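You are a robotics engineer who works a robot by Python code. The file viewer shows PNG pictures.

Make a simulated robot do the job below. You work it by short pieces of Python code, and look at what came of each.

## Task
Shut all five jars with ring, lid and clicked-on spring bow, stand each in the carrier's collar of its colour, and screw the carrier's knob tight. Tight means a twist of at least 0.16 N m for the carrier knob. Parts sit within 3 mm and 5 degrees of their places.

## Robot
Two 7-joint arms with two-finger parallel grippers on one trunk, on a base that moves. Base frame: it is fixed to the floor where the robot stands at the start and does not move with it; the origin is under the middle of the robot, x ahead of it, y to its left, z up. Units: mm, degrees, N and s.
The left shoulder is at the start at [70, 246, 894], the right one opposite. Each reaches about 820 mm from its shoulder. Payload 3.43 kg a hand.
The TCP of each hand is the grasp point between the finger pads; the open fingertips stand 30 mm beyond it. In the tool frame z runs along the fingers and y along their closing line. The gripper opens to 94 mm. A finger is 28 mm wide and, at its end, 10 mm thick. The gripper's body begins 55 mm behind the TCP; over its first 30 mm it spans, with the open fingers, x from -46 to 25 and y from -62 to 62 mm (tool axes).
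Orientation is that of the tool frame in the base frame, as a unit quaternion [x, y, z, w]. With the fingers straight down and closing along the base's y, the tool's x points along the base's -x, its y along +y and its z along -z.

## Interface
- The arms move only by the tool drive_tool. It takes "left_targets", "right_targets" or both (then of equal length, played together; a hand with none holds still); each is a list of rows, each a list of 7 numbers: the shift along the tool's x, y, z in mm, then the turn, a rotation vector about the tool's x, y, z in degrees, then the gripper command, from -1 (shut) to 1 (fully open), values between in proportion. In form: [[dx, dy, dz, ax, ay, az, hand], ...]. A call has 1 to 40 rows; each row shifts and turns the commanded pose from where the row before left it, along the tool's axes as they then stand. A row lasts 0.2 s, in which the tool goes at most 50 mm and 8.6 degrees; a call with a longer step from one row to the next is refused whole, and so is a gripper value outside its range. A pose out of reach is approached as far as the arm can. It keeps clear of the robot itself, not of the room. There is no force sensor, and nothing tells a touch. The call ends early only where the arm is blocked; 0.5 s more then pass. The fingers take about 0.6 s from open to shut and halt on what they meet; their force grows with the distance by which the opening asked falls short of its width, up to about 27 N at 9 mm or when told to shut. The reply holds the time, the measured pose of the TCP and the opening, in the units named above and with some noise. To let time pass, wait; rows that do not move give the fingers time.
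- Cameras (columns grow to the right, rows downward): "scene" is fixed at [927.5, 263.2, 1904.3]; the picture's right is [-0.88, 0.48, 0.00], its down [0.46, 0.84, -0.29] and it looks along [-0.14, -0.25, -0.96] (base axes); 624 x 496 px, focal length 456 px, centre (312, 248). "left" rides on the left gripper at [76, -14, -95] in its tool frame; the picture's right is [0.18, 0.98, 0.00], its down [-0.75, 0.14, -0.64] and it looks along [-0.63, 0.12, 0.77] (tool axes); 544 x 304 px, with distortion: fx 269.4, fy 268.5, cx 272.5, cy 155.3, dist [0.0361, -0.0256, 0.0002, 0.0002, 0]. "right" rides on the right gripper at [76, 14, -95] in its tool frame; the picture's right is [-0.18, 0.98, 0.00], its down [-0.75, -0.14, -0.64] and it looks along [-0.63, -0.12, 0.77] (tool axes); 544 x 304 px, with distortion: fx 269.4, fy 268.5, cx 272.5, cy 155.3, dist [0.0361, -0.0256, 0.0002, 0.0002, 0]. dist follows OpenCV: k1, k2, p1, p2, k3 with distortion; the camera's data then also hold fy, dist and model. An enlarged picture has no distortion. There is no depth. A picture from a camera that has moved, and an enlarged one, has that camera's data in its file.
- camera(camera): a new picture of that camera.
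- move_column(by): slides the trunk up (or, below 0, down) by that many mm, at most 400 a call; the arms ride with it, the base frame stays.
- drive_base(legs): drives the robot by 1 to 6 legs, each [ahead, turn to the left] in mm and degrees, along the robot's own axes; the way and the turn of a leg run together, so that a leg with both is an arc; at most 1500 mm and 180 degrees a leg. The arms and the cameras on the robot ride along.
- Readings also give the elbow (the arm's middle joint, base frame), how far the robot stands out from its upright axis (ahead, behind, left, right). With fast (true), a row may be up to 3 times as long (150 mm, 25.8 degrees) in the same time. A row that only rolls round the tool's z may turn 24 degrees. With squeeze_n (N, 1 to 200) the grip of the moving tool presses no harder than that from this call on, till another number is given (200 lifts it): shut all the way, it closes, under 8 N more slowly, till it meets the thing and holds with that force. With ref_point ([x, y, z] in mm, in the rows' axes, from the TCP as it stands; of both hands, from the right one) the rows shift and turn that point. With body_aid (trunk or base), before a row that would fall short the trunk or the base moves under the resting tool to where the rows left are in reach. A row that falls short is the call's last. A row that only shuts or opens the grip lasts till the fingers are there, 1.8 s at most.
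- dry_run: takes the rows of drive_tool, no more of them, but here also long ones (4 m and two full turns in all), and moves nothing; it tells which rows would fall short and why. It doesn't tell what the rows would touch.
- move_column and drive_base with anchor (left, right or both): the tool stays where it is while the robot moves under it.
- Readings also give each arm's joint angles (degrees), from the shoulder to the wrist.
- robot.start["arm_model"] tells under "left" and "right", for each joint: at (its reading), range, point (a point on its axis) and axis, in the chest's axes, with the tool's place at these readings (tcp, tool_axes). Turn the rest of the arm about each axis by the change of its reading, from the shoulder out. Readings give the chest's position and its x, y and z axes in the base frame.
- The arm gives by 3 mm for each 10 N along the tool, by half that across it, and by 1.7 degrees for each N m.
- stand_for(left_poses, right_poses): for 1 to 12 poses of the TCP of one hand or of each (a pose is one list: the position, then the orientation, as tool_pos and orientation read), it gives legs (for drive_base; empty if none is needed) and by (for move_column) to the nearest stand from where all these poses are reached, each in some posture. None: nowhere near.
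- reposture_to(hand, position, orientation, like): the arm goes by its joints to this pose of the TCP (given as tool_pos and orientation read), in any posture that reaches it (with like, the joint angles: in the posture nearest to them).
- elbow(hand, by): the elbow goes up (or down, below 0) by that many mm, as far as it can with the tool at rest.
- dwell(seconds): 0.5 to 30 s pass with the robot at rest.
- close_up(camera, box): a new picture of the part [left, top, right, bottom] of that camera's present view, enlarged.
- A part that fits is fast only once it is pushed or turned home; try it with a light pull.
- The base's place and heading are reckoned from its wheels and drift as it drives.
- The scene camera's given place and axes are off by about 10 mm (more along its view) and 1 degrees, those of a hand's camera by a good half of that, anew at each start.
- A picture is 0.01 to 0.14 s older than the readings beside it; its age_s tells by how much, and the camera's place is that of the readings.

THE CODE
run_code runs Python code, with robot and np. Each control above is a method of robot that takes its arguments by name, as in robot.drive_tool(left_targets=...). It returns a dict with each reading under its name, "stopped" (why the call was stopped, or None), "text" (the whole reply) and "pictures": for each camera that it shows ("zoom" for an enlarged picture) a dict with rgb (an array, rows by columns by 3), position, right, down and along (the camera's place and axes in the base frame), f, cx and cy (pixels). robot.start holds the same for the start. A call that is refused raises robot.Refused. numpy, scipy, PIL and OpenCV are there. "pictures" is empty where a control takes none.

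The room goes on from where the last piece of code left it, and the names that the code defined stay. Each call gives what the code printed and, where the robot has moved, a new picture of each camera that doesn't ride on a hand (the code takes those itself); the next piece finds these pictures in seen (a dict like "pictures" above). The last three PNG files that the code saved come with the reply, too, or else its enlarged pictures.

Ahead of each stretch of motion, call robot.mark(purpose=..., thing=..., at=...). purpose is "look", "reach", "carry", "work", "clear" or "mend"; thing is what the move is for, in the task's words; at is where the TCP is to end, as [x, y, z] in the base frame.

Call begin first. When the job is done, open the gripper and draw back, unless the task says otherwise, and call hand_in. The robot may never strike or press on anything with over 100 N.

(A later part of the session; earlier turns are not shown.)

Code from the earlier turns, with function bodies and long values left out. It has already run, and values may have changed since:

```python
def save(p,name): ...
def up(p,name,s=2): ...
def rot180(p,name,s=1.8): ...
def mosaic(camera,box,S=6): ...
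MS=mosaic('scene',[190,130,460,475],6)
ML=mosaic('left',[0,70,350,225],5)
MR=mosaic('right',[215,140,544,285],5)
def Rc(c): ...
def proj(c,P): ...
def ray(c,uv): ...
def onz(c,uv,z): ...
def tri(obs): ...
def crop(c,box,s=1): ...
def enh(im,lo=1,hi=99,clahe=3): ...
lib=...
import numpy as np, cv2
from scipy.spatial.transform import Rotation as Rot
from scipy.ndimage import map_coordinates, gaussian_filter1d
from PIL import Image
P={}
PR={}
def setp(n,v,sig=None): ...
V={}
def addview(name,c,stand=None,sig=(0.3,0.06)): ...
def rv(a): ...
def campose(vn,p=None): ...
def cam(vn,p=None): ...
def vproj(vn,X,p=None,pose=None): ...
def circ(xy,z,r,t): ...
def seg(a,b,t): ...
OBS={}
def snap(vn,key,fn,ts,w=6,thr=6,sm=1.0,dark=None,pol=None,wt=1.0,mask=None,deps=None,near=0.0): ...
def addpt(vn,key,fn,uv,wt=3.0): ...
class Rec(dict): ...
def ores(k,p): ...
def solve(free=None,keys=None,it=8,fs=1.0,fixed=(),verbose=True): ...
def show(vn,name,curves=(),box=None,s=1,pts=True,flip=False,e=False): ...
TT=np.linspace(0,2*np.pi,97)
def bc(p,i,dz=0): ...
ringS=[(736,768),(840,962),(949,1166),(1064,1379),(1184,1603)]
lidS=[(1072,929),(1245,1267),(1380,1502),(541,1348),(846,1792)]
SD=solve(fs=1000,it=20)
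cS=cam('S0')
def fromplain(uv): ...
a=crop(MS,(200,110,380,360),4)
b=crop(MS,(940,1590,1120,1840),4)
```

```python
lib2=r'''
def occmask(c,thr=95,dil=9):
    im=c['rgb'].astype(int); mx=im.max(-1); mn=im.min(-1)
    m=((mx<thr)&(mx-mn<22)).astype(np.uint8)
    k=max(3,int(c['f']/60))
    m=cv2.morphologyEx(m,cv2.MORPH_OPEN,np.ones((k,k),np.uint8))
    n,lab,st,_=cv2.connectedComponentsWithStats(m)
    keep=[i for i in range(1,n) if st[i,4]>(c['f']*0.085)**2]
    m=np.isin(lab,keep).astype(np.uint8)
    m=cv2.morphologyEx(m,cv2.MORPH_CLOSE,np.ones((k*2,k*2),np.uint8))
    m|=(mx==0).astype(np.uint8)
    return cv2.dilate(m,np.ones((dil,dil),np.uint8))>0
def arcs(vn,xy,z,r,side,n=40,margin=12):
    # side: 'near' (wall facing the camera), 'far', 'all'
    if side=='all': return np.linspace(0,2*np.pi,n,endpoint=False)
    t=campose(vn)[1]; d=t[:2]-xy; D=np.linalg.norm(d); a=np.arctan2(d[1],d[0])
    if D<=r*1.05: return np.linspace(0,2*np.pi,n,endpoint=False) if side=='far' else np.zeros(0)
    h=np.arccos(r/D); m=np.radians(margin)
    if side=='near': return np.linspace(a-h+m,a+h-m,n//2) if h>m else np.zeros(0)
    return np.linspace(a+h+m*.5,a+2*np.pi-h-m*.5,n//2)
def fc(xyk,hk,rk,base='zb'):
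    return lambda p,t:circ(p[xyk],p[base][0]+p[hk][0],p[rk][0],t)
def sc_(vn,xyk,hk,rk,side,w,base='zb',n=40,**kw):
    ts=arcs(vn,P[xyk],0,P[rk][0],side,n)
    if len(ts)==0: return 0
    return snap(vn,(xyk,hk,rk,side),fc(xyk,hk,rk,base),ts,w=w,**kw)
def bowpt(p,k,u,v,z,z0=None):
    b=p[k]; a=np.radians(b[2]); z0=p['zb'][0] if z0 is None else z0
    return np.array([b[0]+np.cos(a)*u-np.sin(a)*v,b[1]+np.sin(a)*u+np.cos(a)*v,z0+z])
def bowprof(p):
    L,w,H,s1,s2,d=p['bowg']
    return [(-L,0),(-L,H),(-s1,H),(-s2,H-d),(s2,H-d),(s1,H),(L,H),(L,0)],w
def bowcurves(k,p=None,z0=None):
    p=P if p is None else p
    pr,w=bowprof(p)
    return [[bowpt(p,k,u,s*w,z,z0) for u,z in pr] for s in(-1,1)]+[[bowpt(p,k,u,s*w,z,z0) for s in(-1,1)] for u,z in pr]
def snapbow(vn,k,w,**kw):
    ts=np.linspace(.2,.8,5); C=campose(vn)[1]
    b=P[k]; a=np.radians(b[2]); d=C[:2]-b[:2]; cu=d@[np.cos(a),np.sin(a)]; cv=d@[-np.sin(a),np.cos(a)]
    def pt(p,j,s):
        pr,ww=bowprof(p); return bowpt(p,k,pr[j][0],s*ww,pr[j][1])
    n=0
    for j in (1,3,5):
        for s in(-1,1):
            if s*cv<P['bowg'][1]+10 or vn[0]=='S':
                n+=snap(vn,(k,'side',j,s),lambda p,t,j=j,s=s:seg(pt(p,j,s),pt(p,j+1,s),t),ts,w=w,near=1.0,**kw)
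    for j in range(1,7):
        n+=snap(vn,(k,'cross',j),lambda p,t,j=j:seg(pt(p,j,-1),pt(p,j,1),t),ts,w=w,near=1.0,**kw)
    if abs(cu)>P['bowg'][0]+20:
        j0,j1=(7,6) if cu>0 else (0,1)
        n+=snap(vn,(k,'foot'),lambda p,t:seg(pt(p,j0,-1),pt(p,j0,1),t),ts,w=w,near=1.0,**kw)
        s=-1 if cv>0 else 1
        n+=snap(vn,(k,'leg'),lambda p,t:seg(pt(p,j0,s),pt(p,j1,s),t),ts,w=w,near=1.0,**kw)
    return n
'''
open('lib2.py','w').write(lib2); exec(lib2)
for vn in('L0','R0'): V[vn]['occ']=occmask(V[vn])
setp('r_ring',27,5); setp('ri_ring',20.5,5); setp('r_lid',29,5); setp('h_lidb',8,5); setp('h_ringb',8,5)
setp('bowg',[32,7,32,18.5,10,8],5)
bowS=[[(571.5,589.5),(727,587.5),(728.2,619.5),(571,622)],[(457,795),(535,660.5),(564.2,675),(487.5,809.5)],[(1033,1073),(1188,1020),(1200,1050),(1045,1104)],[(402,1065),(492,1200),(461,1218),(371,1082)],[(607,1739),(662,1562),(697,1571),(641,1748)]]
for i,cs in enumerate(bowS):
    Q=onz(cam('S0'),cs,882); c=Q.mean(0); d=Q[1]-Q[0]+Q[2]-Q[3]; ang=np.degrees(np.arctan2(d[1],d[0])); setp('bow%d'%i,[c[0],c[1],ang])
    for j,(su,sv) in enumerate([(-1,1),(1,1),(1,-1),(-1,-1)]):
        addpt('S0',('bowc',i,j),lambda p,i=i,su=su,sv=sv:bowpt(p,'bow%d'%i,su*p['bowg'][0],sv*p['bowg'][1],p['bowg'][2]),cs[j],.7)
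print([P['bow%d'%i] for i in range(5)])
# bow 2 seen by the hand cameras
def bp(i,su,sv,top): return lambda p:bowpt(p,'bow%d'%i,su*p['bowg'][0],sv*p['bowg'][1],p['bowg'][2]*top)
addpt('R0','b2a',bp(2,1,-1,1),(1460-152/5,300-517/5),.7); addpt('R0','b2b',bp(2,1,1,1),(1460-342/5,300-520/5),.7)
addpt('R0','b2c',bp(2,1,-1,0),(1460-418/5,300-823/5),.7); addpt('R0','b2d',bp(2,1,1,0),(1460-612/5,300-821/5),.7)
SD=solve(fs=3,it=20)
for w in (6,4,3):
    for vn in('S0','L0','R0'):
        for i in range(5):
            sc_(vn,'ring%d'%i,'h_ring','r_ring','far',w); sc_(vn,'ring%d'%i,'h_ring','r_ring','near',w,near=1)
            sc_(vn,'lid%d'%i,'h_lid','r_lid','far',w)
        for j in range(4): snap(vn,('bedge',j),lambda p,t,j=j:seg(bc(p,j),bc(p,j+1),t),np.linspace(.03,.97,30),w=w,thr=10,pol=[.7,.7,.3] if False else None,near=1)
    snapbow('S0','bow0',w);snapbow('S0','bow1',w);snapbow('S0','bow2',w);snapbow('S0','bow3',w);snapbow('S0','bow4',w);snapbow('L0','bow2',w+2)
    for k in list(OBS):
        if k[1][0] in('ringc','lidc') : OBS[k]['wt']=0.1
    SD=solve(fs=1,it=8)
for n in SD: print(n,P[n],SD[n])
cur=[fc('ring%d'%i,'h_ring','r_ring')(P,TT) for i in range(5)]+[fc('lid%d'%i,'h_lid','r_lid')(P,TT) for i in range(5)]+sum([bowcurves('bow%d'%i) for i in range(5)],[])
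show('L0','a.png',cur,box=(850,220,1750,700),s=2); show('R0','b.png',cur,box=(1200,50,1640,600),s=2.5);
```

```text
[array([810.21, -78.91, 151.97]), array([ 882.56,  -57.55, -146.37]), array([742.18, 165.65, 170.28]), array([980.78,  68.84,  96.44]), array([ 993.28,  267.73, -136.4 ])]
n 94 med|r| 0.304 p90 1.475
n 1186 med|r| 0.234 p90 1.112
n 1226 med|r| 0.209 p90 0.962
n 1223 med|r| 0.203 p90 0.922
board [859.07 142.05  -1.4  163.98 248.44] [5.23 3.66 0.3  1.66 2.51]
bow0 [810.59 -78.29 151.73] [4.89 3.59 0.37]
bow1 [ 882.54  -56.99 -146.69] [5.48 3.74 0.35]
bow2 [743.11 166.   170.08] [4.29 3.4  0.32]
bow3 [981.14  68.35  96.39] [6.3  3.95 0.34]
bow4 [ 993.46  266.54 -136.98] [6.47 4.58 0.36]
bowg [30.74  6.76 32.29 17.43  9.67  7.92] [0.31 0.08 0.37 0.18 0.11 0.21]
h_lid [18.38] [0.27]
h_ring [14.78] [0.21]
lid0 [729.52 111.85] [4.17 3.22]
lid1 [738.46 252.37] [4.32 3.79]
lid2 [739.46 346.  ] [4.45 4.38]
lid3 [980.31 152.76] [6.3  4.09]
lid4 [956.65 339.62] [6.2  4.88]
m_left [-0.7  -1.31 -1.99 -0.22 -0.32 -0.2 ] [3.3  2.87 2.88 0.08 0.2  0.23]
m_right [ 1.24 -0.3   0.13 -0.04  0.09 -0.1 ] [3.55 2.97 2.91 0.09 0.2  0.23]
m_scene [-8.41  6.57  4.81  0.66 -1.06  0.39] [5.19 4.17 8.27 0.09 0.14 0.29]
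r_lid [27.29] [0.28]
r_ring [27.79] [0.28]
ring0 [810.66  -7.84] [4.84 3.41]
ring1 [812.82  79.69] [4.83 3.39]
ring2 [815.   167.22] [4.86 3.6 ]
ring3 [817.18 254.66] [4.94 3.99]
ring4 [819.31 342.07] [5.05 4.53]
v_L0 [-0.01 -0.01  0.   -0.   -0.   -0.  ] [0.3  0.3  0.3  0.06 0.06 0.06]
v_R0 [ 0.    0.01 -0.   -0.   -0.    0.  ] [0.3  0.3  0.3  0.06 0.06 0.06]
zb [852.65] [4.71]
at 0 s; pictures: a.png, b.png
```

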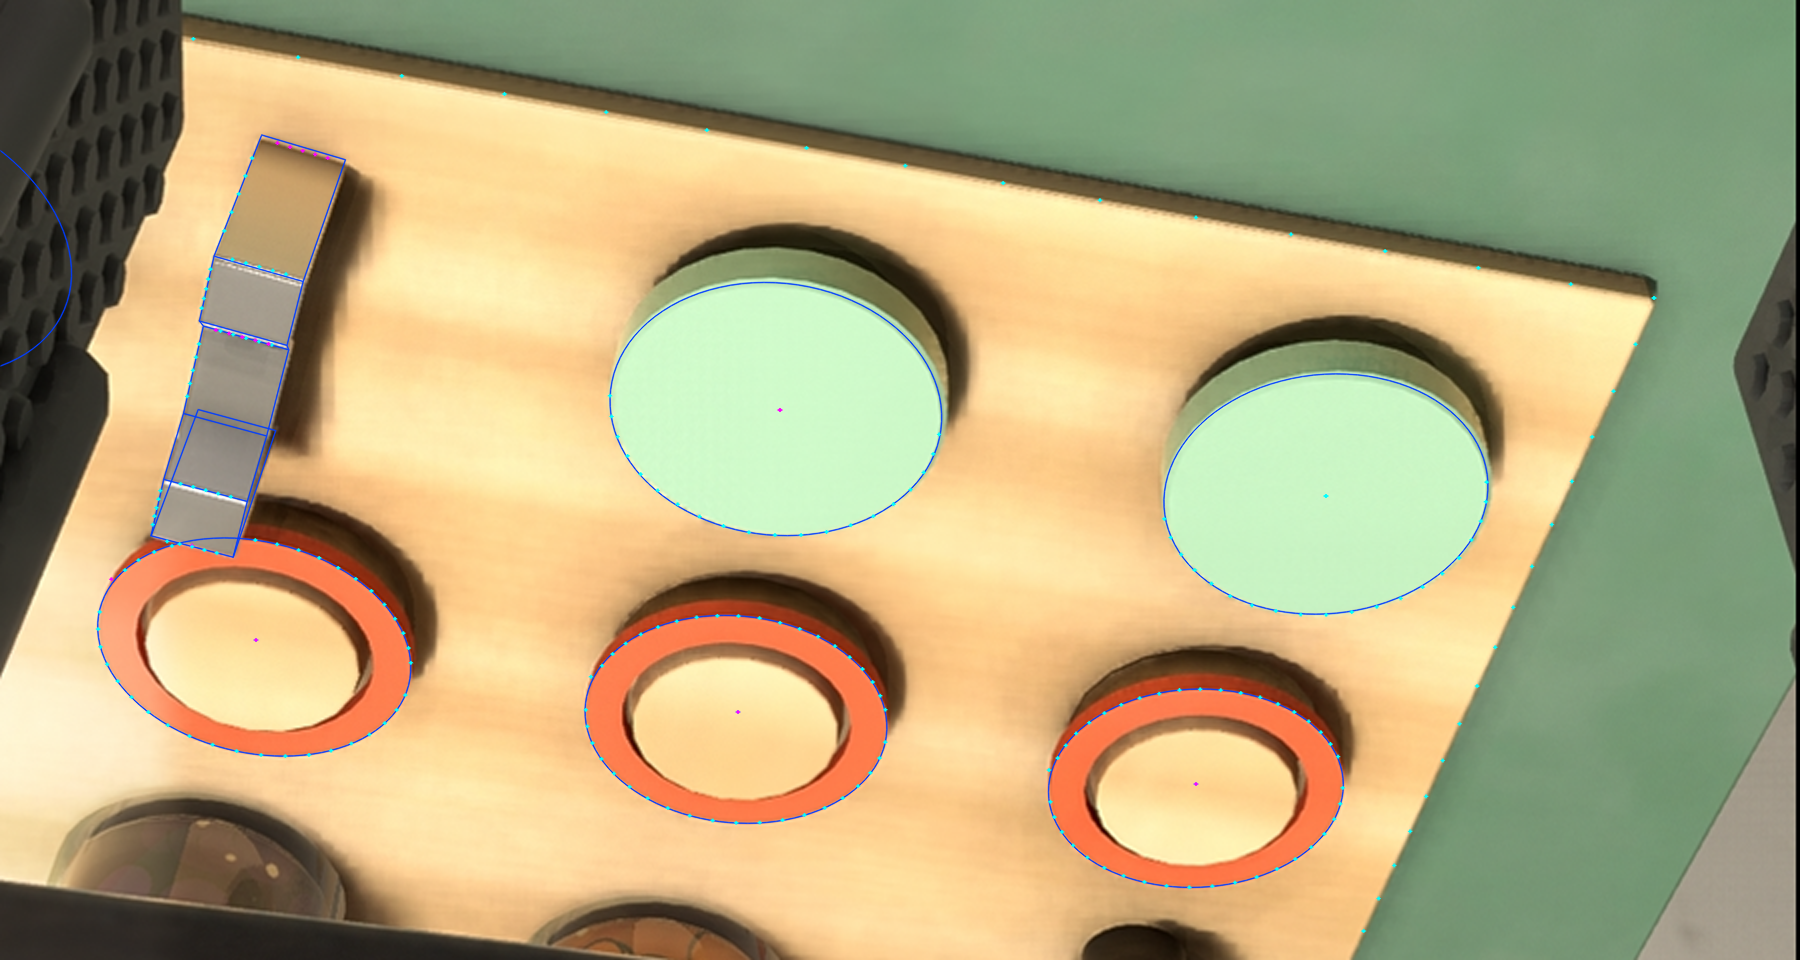

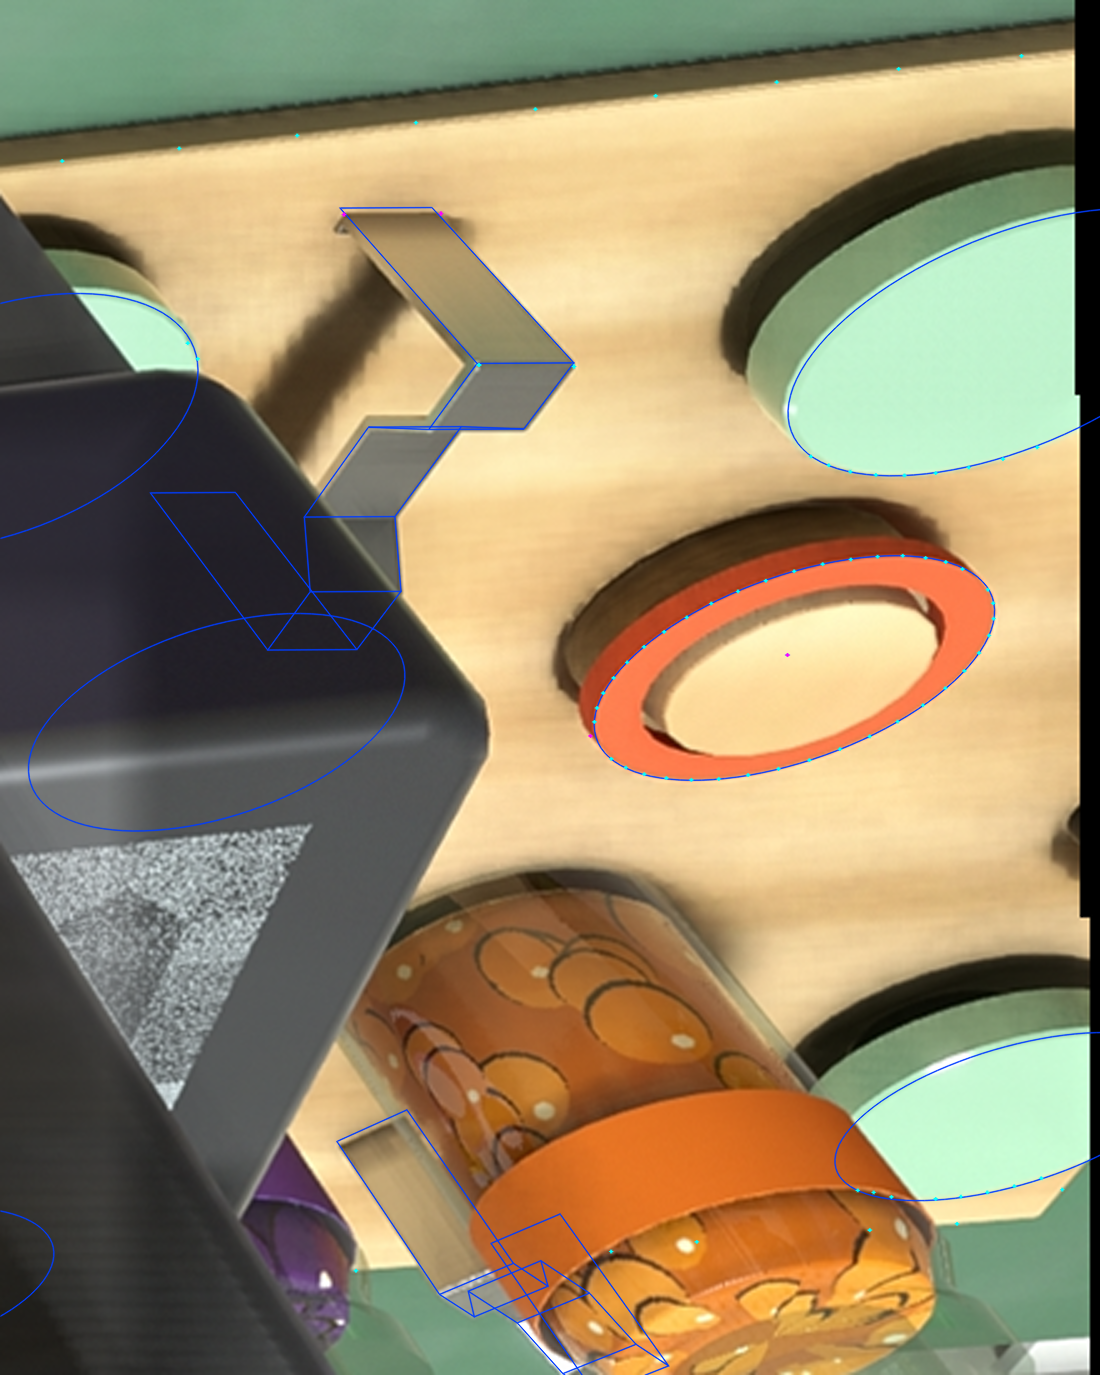

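```python
COL=['green','red','yellow','purple','orange']
setp('h_fl',86,10); setp('r_fl',28,3); setp('h_flb',77,10); setp('h_sp',90,10); setp('r_sp',19.5,3); setp('ri_sp',17,3); setp('h_bt',60,10); setp('h_bb',44,10); setp('r_band',28.5,3); setp('r_jar',28,3); setp('h0',0,1e-3)
for nm,uv in zip(COL,[(910,588),(320,885),(580,1030),(735,1218),(829,1485)]): setp('jar_'+nm,onz(cam('S0'),uv,P['zb'][0]+86)[:2])
def jarcur(nm,base='zb'):
    k='jar_'+nm
    return [fc(k,h,r,base)(P,TT) for h,r in [('h_fl','r_fl'),('h_flb','r_fl'),('h_sp','r_sp'),('h_bt','r_band'),('h_bb','r_band'),('h0','r_jar')]]
cur=sum([jarcur(n) for n in COL],[])
a=show('L0',None,cur,box=(30,140,520,550),s=2.2,pts=False,flip=True,e=True); b=show('R0',None,cur,box=(1320,380,1640,680),s=3,pts=False,flip=True,e=True)
Image.fromarray(np.hstack([a[:900],b[:900]])).save('a.png')
show('S0','b.png',cur,box=(220,480,1020,1600),s=1.5,pts=False);
```

```text
at 0 s; pictures: b.png
```

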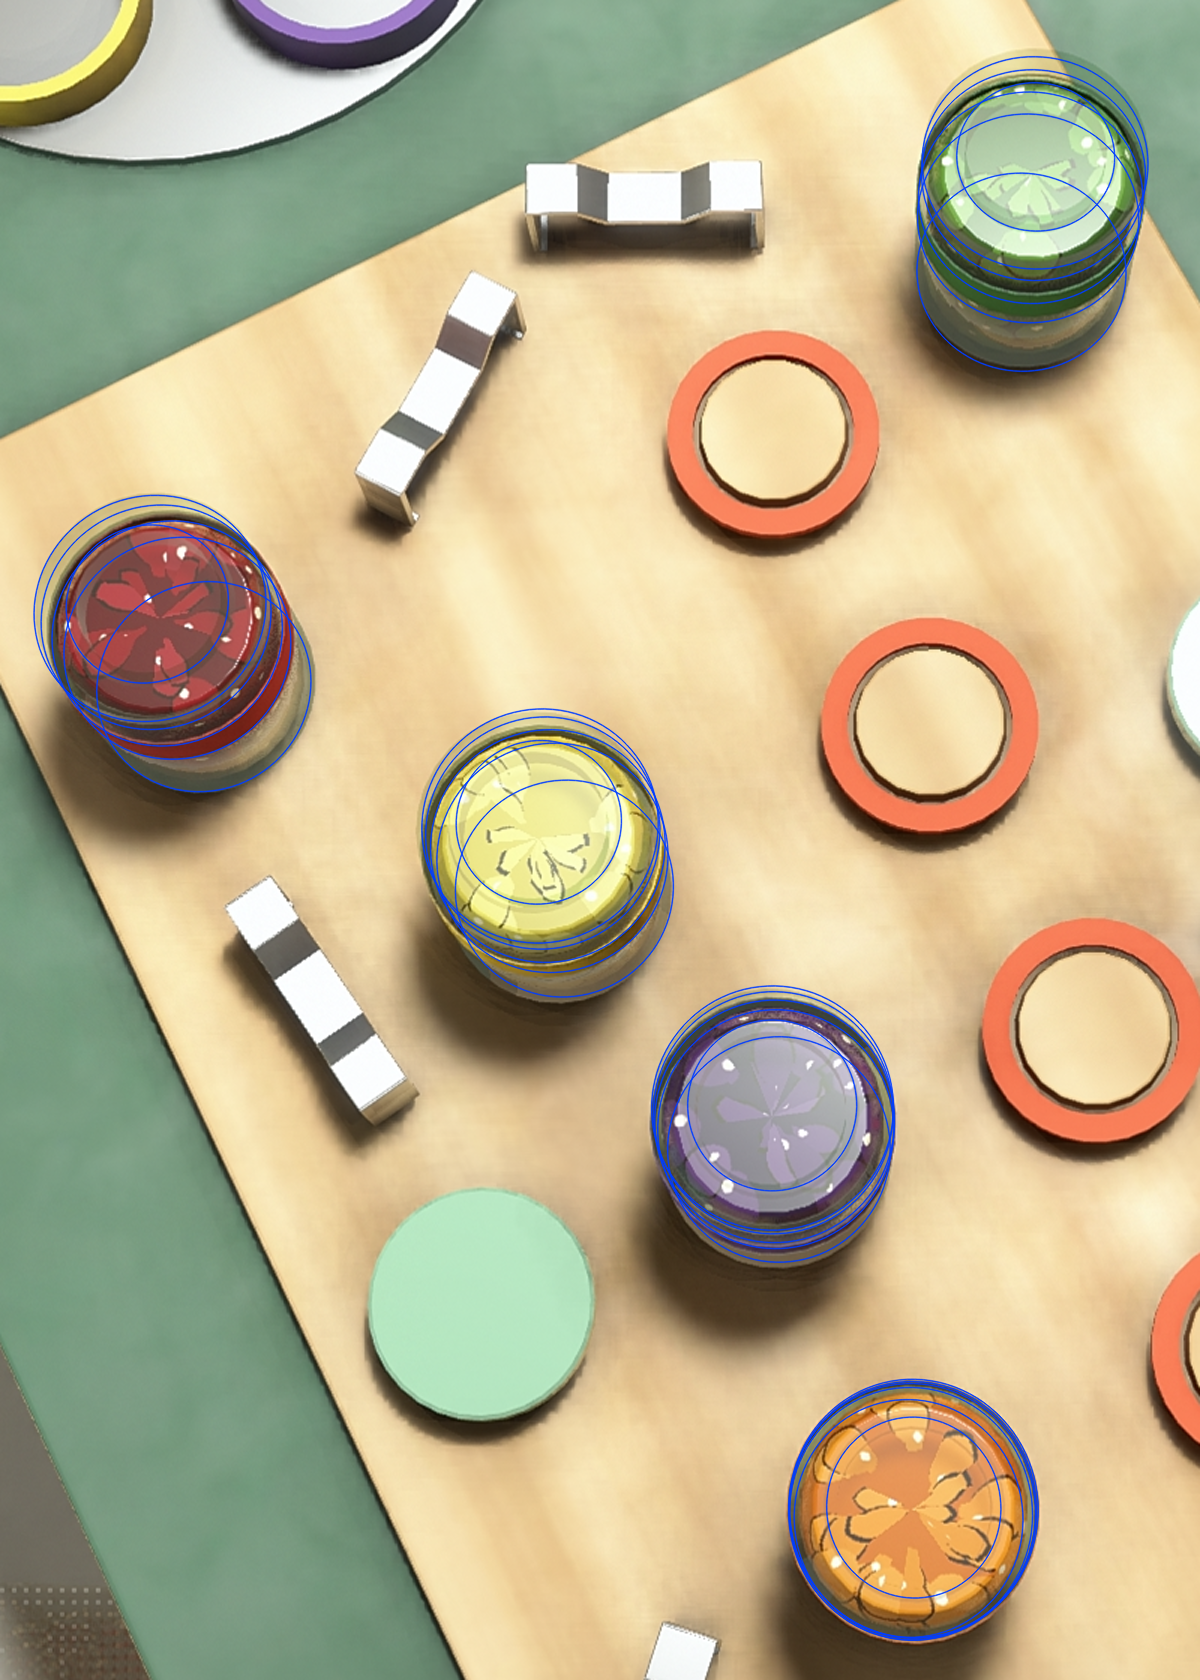

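View /workdir/runs/start0/a.png

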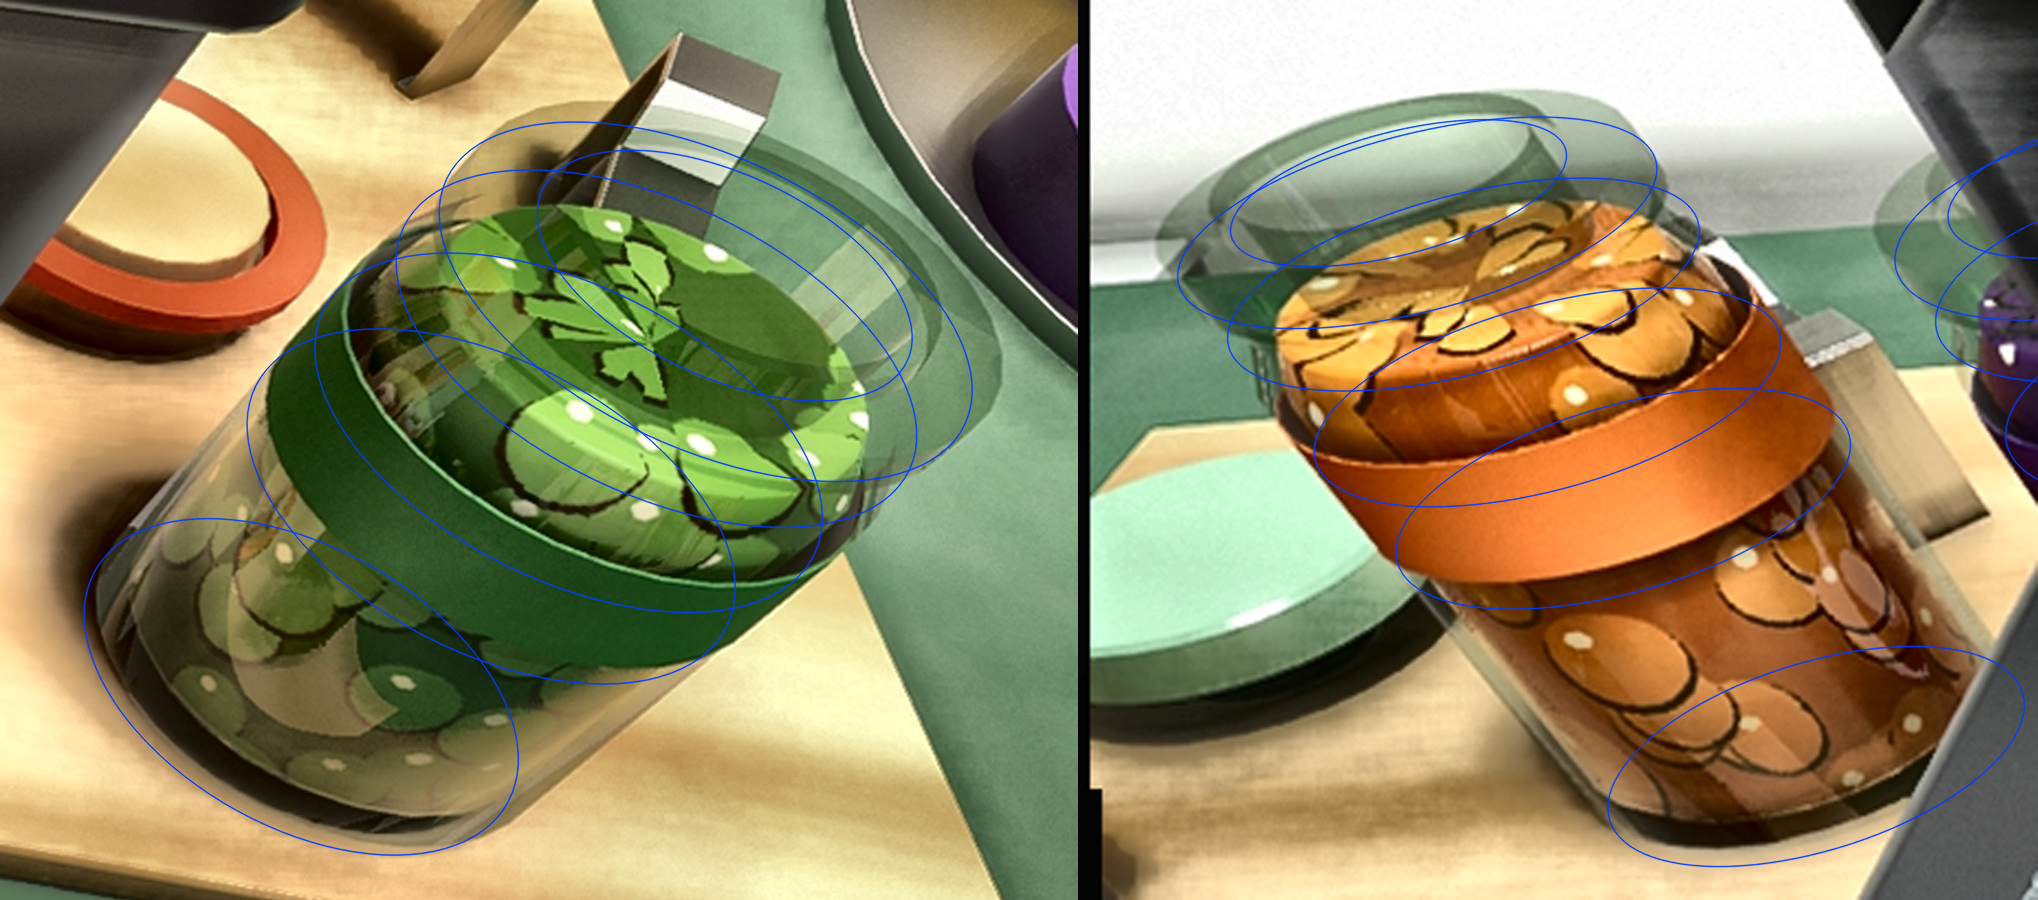

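```python
setp('h_fl',90,5); setp('h_flb',80,5); setp('h_sp',94,5); setp('h_bt',66,5); setp('h_bb',48,5); setp('r_jar',26,3)
for nm,uv in zip(COL,[(910,585),(321,884),(580,1031),(735,1218),(829,1485)]): setp('jar_'+nm,onz(cam('S0'),uv,P['zb'][0]+90)[:2])
def snapjar(vn,nm,w,base='zb',top=True,band=True):
    k='jar_'+nm; n=0
    if top: n+=sc_(vn,k,'h_fl','r_fl','far',w,base,thr=2,near=.7)
    if band:
        n+=sc_(vn,k,'h_bb','r_band','near',w,base,thr=5,near=.7)
        if vn[0]!='S': n+=sc_(vn,k,'h_bt','r_band','near',w,base,thr=5,near=.7)
    return n
# carrier
setp('zc',P['zb'][0]-2,10); setp('h_col',28,10); setp('r_col',34,3); setp('ri_col',30,3); setp('r_plate',113,10); setp('h_post',165,30); setp('h_thr',150,30)
cS=cam('S0')
for nm,uv in [('orange',(294,155)),('red',(482,236)),('purple',(446,430)),('yellow',(232,468)),('green',(140,295))]: setp('col_'+nm,onz(cS,uv,P['zc'][0]+28)[:2])
setp('car',onz(cS,(324,334),P['zc'][0])[:2])
addpt('S0','posttop',lambda p:np.r_[p['car'],p['zc']+p['h_post']],(200+229/4,110+174/4),1)
addpt('S0','postthr',lambda p:np.r_[p['car'],p['zc']+p['h_thr']],(200+251/4,110+237/4),1)
solve(free=['h_post','h_thr'],fs=100)
for w in (7,4,3):
    for nm in COL:
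        snapjar('S0',nm,min(w,4),band=nm in('green','red','yellow'))
        k='col_'+nm
        sc_('S0',k,'h_col','r_col','far',w,'zc',near=1); sc_('S0',k,'h_col','r_col','near',min(w,4),'zc',near=1); sc_('S0',k,'h_col','ri_col','all',min(w,4),'zc',near=1); sc_('S0',k,'h0','r_col','near',w,'zc',near=1)
    sc_('S0','car','h0','r_plate','all',w,'zc',n=60)
    snapjar('L0','green',w+3); snapjar('R0','orange',w+3)
    if w<7:
        sc_('R0','col_red','h_col','r_col','near',w*2,'zc'); sc_('L0','col_yellow','h_col','r_col','all',w*2,'zc');sc_('L0','col_purple','h_col','r_col','all',w*2,'zc')
        snap('R0','plate',fc('car','h0','r_plate','zc'),np.linspace(2.3,4.1,30),w=w*2); snap('L0','plate',fc('car','h0','r_plate','zc'),np.linspace(1.0,2.6,30),w=w*2)
    SD=solve(fs=1,it=8)
for n in SD:
    if n[:3] not in('bow','lid','rin'): print(n,P[n],SD[n])
cur=sum([jarcur(n) for n in COL],[])
cur+=[fc('col_'+n,h,r,'zc')(P,TT) for n in COL for h,r in[('h_col','r_col'),('h_col','ri_col'),('h0','r_col')]]+[fc('car','h0','r_plate','zc')(P,TT)]
a=show('L0',None,cur,box=(0,140,520,700),s=1.7,flip=True,e=True); b=show('R0',None,cur,box=(1320,380,1640,700),s=2.9,flip=True,e=True)
Image.fromarray(np.hstack([a[:900],b[:900]])).save('a.png')
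show('S0','b.png',cur,box=(30,50,630,620),s=2); show('R0','c.png',cur,box=(0,280,500,450),s=3);
```

```text
n 4 med|r| 0.563 p90 0.987
n 2005 med|r| 0.185 p90 1.114
n 2094 med|r| 0.195 p90 1.164
n 2071 med|r| 0.191 p90 1.012
board [859.19 141.91  -1.37 163.94 248.38] [4.74 3.6  0.29 1.46 2.21]
car [ 869.25 -261.8 ] [5.12 4.44]
col_green [ 930.08 -304.36] [5.63 4.84]
col_orange [ 845.74 -331.59] [5.1 4.8]
col_purple [ 846.36 -188.08] [4.84 4.02]
col_red [ 793.98 -259.62] [4.61 4.26]
col_yellow [ 930.42 -215.84] [5.48 4.38]
h0 [0.] [0.]
h_bb [48.3] [0.46]
h_bt [66.85] [0.61]
h_col [24.26] [0.29]
h_fl [90.23] [0.81]
h_lid [18.39] [0.24]
h_post [156.12] [1.59]
h_ring [14.76] [0.18]
h_thr [144.39] [1.5]
jar_green [729.2  -19.55] [3.87 3.17]
jar_orange [912.86 247.33] [5.19 4.09]
jar_purple [898.52 154.39] [5.03 3.75]
jar_red [971.56 -22.33] [5.6  3.91]
jar_yellow [916.04  69.82] [5.15 3.68]
m_left [-0.94 -1.4  -1.91 -0.25 -0.32 -0.21] [3.18 2.84 2.77 0.07 0.2  0.23]
m_right [ 1.45 -0.31 -0.16 -0.11  0.04 -0.14] [3.38 2.89 2.86 0.08 0.2  0.23]
m_scene [-8.99  7.1   4.94  0.69 -1.04  0.36] [4.7  3.86 7.59 0.06 0.1  0.28]
r_band [28.87] [0.27]
r_col [34.16] [0.3]
r_fl [27.81] [0.25]
r_lid [27.27] [0.25]
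r_plate [112.08] [1.]
r_ring [27.78] [0.25]
ri_col [29.78] [0.27]
v_L0 [-0.01 -0.01  0.   -0.   -0.   -0.  ] [0.3  0.3  0.3  0.06 0.06 0.06]
v_R0 [-0.    0.01 -0.   -0.   -0.    0.  ] [0.3  0.3  0.3  0.06 0.06 0.06]
zb [852.77] [4.08]
zc [850.27] [4.11]
at 0 s; pictures: a.png, b.png, c.png
```

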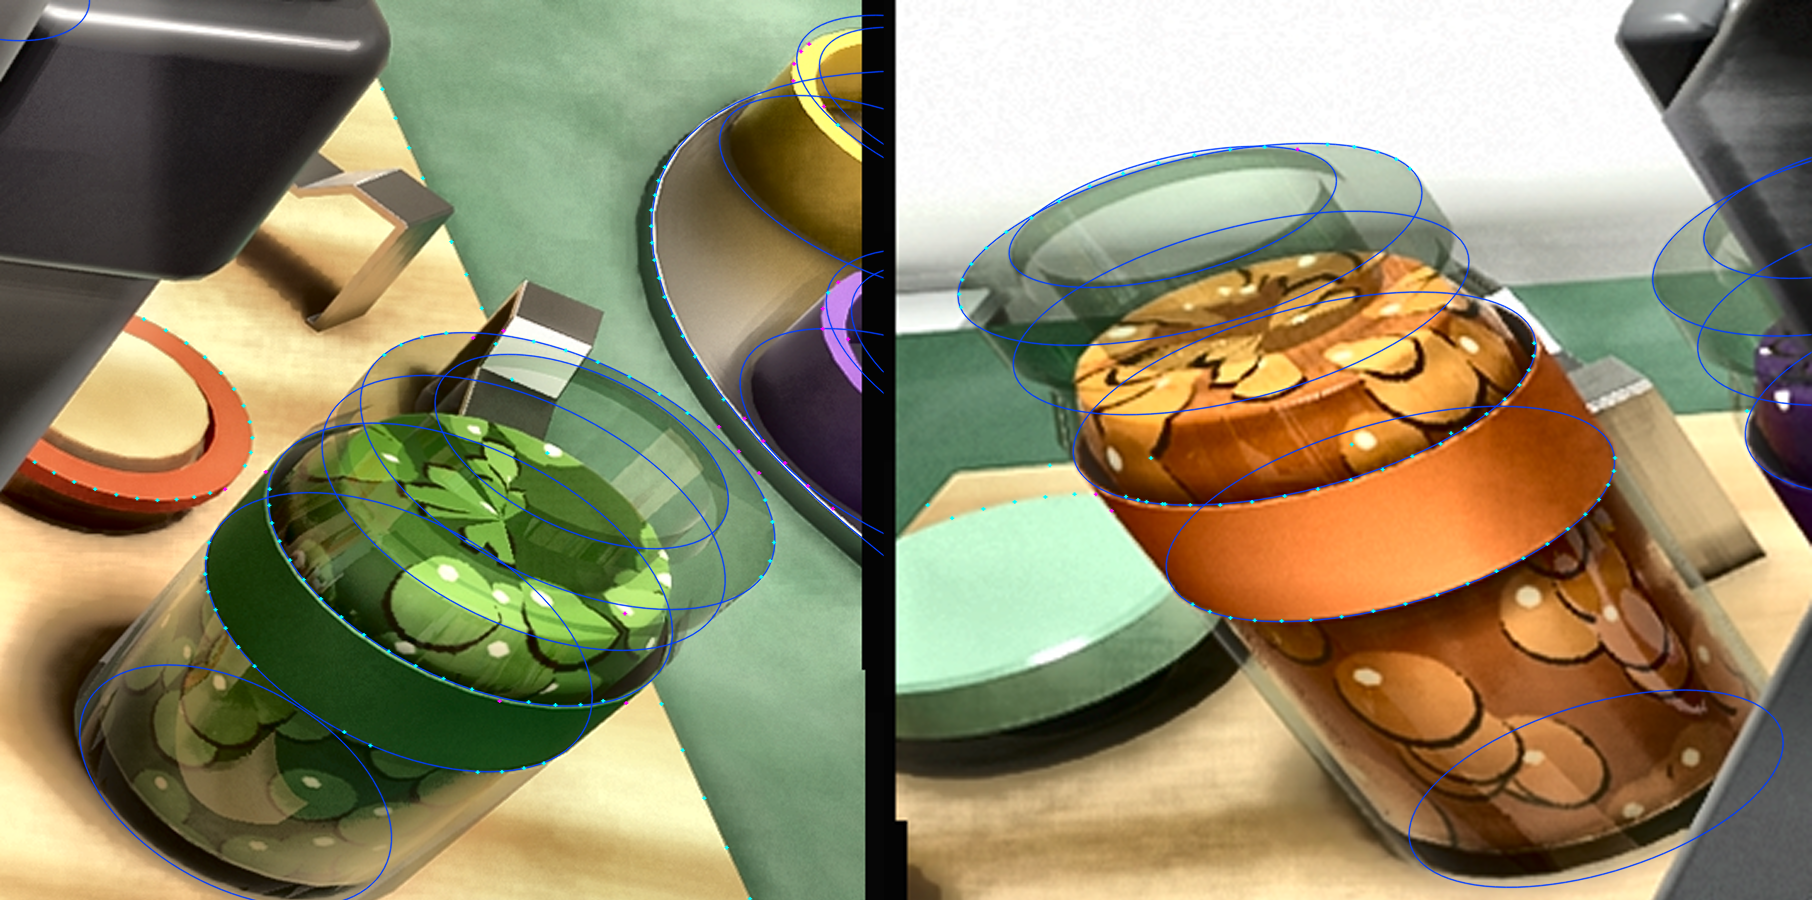

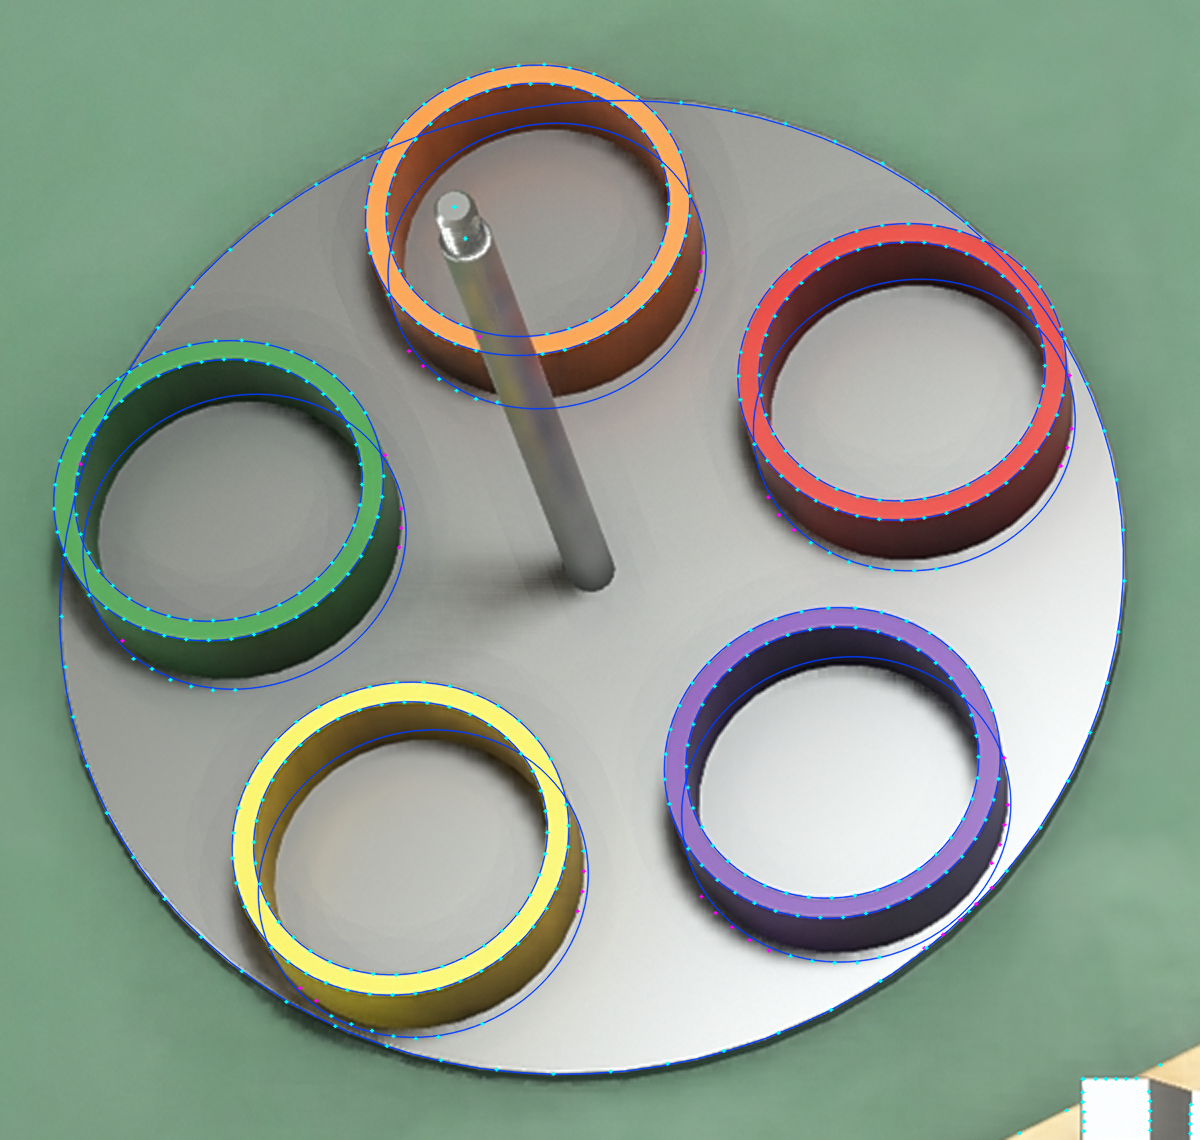

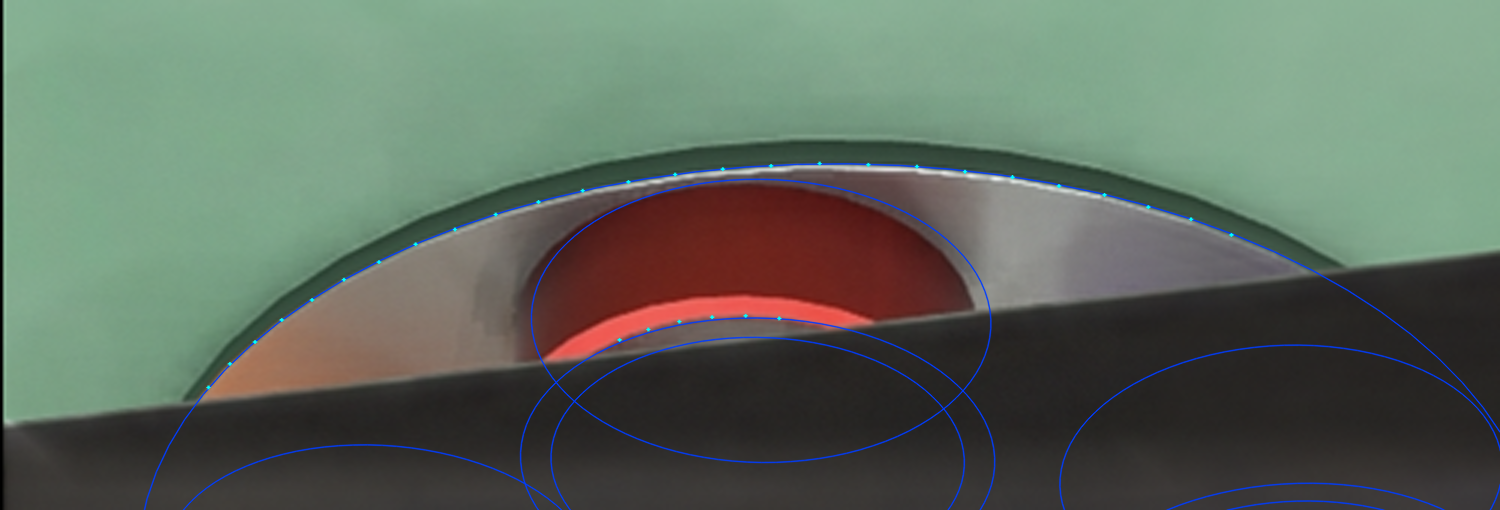

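```python
for k in list(OBS):
    if isinstance(k[1],tuple) and str(k[1][0]).startswith('col_'): del OBS[k]
setp('h_col',18,10)
cS=cam('S0')
for nm,uv in [('orange',(294,155)),('red',(482,236)),('purple',(446,430)),('yellow',(232,468)),('green',(140,295))]: setp('col_'+nm,onz(cS,uv,P['zc'][0]+18)[:2])
for w in (4,3):
    for nm in COL:
        k='col_'+nm
        sc_('S0',k,'h_col','r_col','far',w,'zc',near=1); sc_('S0',k,'h_col','r_col','near',3,'zc',near=1); sc_('S0',k,'h_col','ri_col','all',3,'zc',near=1); sc_('S0',k,'h0','r_col','near',3,'zc',near=1)
    sc_('R0','col_red','h_col','r_col','near',w,'zc'); sc_('R0','col_red','h0','r_col','near',w,'zc')
    SD=solve(fs=1,it=8)
for n in SD:
    if n[:3] in('col','h_c','car','zc','zb'): print(n,P[n],SD[n])
print(np.mean([P['col_'+n] for n in COL],0))
setp('knob',onz(cam('S0'),(940+357/4,1590+480/4),P['zb'][0]+40)[:2]); print(P['knob'])
def Rdown(yaw):
    # yaw 0: fingers down, closing along base y, camera on the robot's side (tool x = -X)
    return rv([0,0,yaw])@np.array([[-1,0,0],[0,1,0],[0,0,-1.]])
def pose7(p,yaw): return [float(v) for v in p]+[float(v) for v in Rot.from_matrix(Rdown(yaw)).as_quat()]
zb=P['zb'][0]
pl=[pose7([*P['bow4'][:2],zb+45],-47),pose7([*P['lid4'],zb+40],0),pose7([*P['lid2'],zb+40],0),pose7([*P['jar_red'],zb+170],0),pose7([*P['jar_green'],zb+120],0),pose7([*P['col_green'],zb+220],0),pose7([*P['col_orange'],zb+120],0),pose7([*P['car'],zb+200],0)]
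for a in ('left_poses','right_poses'):
    r=robot.stand_for(**{a:pl}); print(r['text'])
```

```text
n 2104 med|r| 0.18 p90 0.832
n 2116 med|r| 0.192 p90 0.849
car [ 868.9  -261.49] [5.12 4.44]
col_green [ 929.92 -306.52] [5.63 4.85]
col_orange [ 845.24 -333.74] [5.1  4.81]
col_purple [ 845.93 -189.78] [4.84 4.02]
col_red [ 793.38 -261.51] [4.61 4.27]
col_yellow [ 930.32 -217.66] [5.48 4.38]
h_col [19.77] [0.22]
zb [852.86] [4.08]
zc [850.82] [4.1]
[ 868.96 -261.84]
[887.36 344.57]
legs: None
by: None
legs: None
by: None
at 0 s; pictures: scene
```

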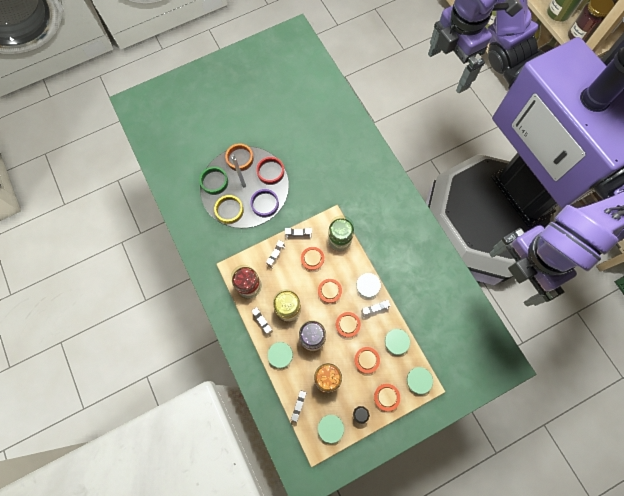

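```python
for nm,sub in [('board',pl[:5]),('carrier',pl[3:]),('bow4',pl[:1]),('lid4',pl[1:2]),('redjar',pl[3:4]),('gcol',pl[5:6]),('jars+car',pl[3:]+[pose7([*P['jar_orange'],zb+120],0)])]:
    for a in ('left_poses','right_poses'):
        r=robot.stand_for(**{a:sub}); print(nm,a,r['text'].replace('\n',' | '))
MB=mosaic('scene',[400,120,560,310],5); Image.fromarray(MB['rgb']).save('a.png')
```

```text
board left_poses legs: None | by: None
board right_poses legs: None | by: None
carrier left_poses legs: [[0.0, -56.3], [270.4, 0.0], [0.0, -3.7]] | by: 300.0
carrier right_poses legs: [[0.0, -26.6], [167.7, 0.0], [0.0, 86.6]] | by: 300.0
bow4 left_poses legs: [[0.0, 51.3], [960.5, 0.0], [0.0, -141.3]] | by: 0.0
bow4 right_poses legs: [[0.0, 54.0], [1020.1, 0.0], [0.0, -54.0]] | by: 0.0
lid4 left_poses legs: [[0.0, 56.3], [270.4, 0.0], [0.0, -116.3]] | by: 200.0
lid4 right_poses legs: [[0.0, 57.5], [977.9, 0.0], [0.0, -57.5]] | by: 0.0
redjar left_poses legs: [[0.0, -26.6], [167.7, 0.0], [0.0, -33.4]] | by: 300.0
redjar right_poses legs: [[150.0, 0.0], [0.0, 60.0]] | by: 300.0
gcol left_poses legs: [[0.0, -63.4], [335.4, 0.0], [0.0, 3.4]] | by: 300.0
gcol right_poses legs: [[0.0, -56.3], [270.4, 0.0], [0.0, 116.3]] | by: 300.0
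jars+car left_poses legs: None | by: None
jars+car right_poses legs: None | by: None
at 0 s; pictures: scene, a.png
```

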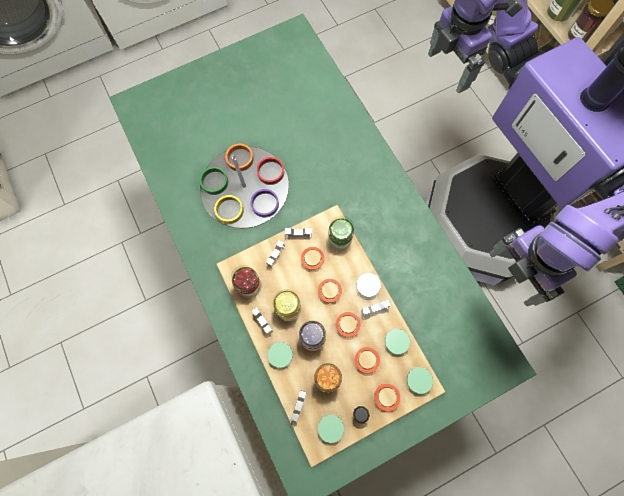

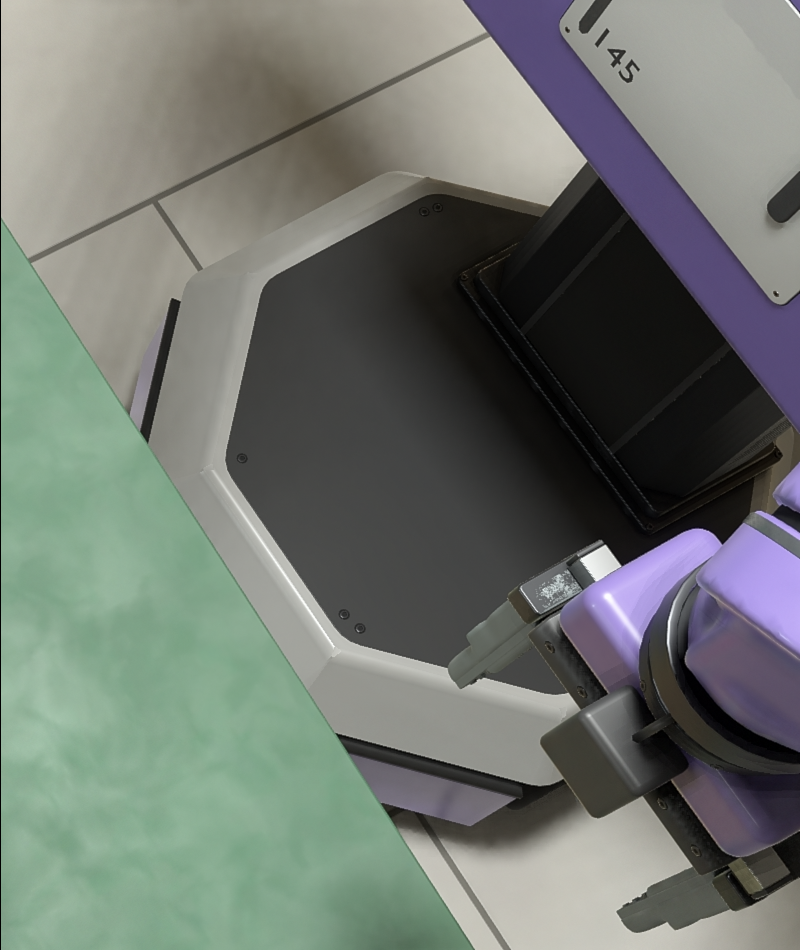

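```python
addview('SB',MB); cB=cam('SB')
for z in (200,250,300,330,360):
    Q=onz(cB,[(226,462),(340,632),(263,280),(428,192),(555,694)],z); print(z,Q[:,:2].round(0).tolist())
for z in (150,200,250):
    Q=onz(cB,[(190,272),(395,172),(545,785),(308,690),(175,299),(142,435),(340,738),(522,795)],z); print(z,Q[:,:2].round(0).tolist())
for z in (20,50,100):
    Q=onz(cB,[(472,826),(385,806),(130,415),(150,350)],z); print(z,Q[:,:2].round(0).tolist())
# table front from the right hand camera
MR2=mosaic('right',[0,0,544,150],3); addview('R1',MR2); Image.fromarray(MR2['rgb'][::-1,::-1]).save('a.png')
ML2=mosaic('left',[300,0,544,304],3); addview('L1',ML2); Image.fromarray(ML2['rgb'][::-1,::-1]).save('b.png')
```

```text
200 [[177.0, -94.0], [179.0, 68.0], [62.0, -212.0], [-101.0, -213.0], [64.0, 188.0]]
250 [[199.0, -83.0], [201.0, 73.0], [88.0, -198.0], [-70.0, -199.0], [89.0, 191.0]]
300 [[222.0, -73.0], [223.0, 79.0], [114.0, -184.0], [-40.0, -185.0], [115.0, 193.0]]
330 [[235.0, -66.0], [237.0, 82.0], [129.0, -176.0], [-21.0, -177.0], [130.0, 194.0]]
360 [[249.0, -60.0], [250.0, 86.0], [145.0, -168.0], [-3.0, -168.0], [146.0, 195.0]]
150 [[86.0, -262.0], [-118.0, -256.0], [88.0, 243.0], [206.0, 90.0], [110.0, -248.0], [201.0, -158.0], [206.0, 134.0], [109.0, 241.0]]
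200 [[110.0, -247.0], [-88.0, -242.0], [113.0, 243.0], [227.0, 95.0], [134.0, -233.0], [222.0, -145.0], [227.0, 138.0], [132.0, 241.0]]
250 [[134.0, -232.0], [-57.0, -227.0], [137.0, 244.0], [248.0, 99.0], [158.0, -218.0], [244.0, -133.0], [248.0, 142.0], [156.0, 242.0]]
20 [[99.0, 241.0], [152.0, 192.0], [146.0, -210.0], [96.0, -254.0]]
50 [[112.0, 241.0], [165.0, 193.0], [158.0, -202.0], [109.0, -246.0]]
100 [[135.0, 242.0], [186.0, 195.0], [179.0, -190.0], [132.0, -232.0]]
at 0 s; pictures: a.png, b.png
```

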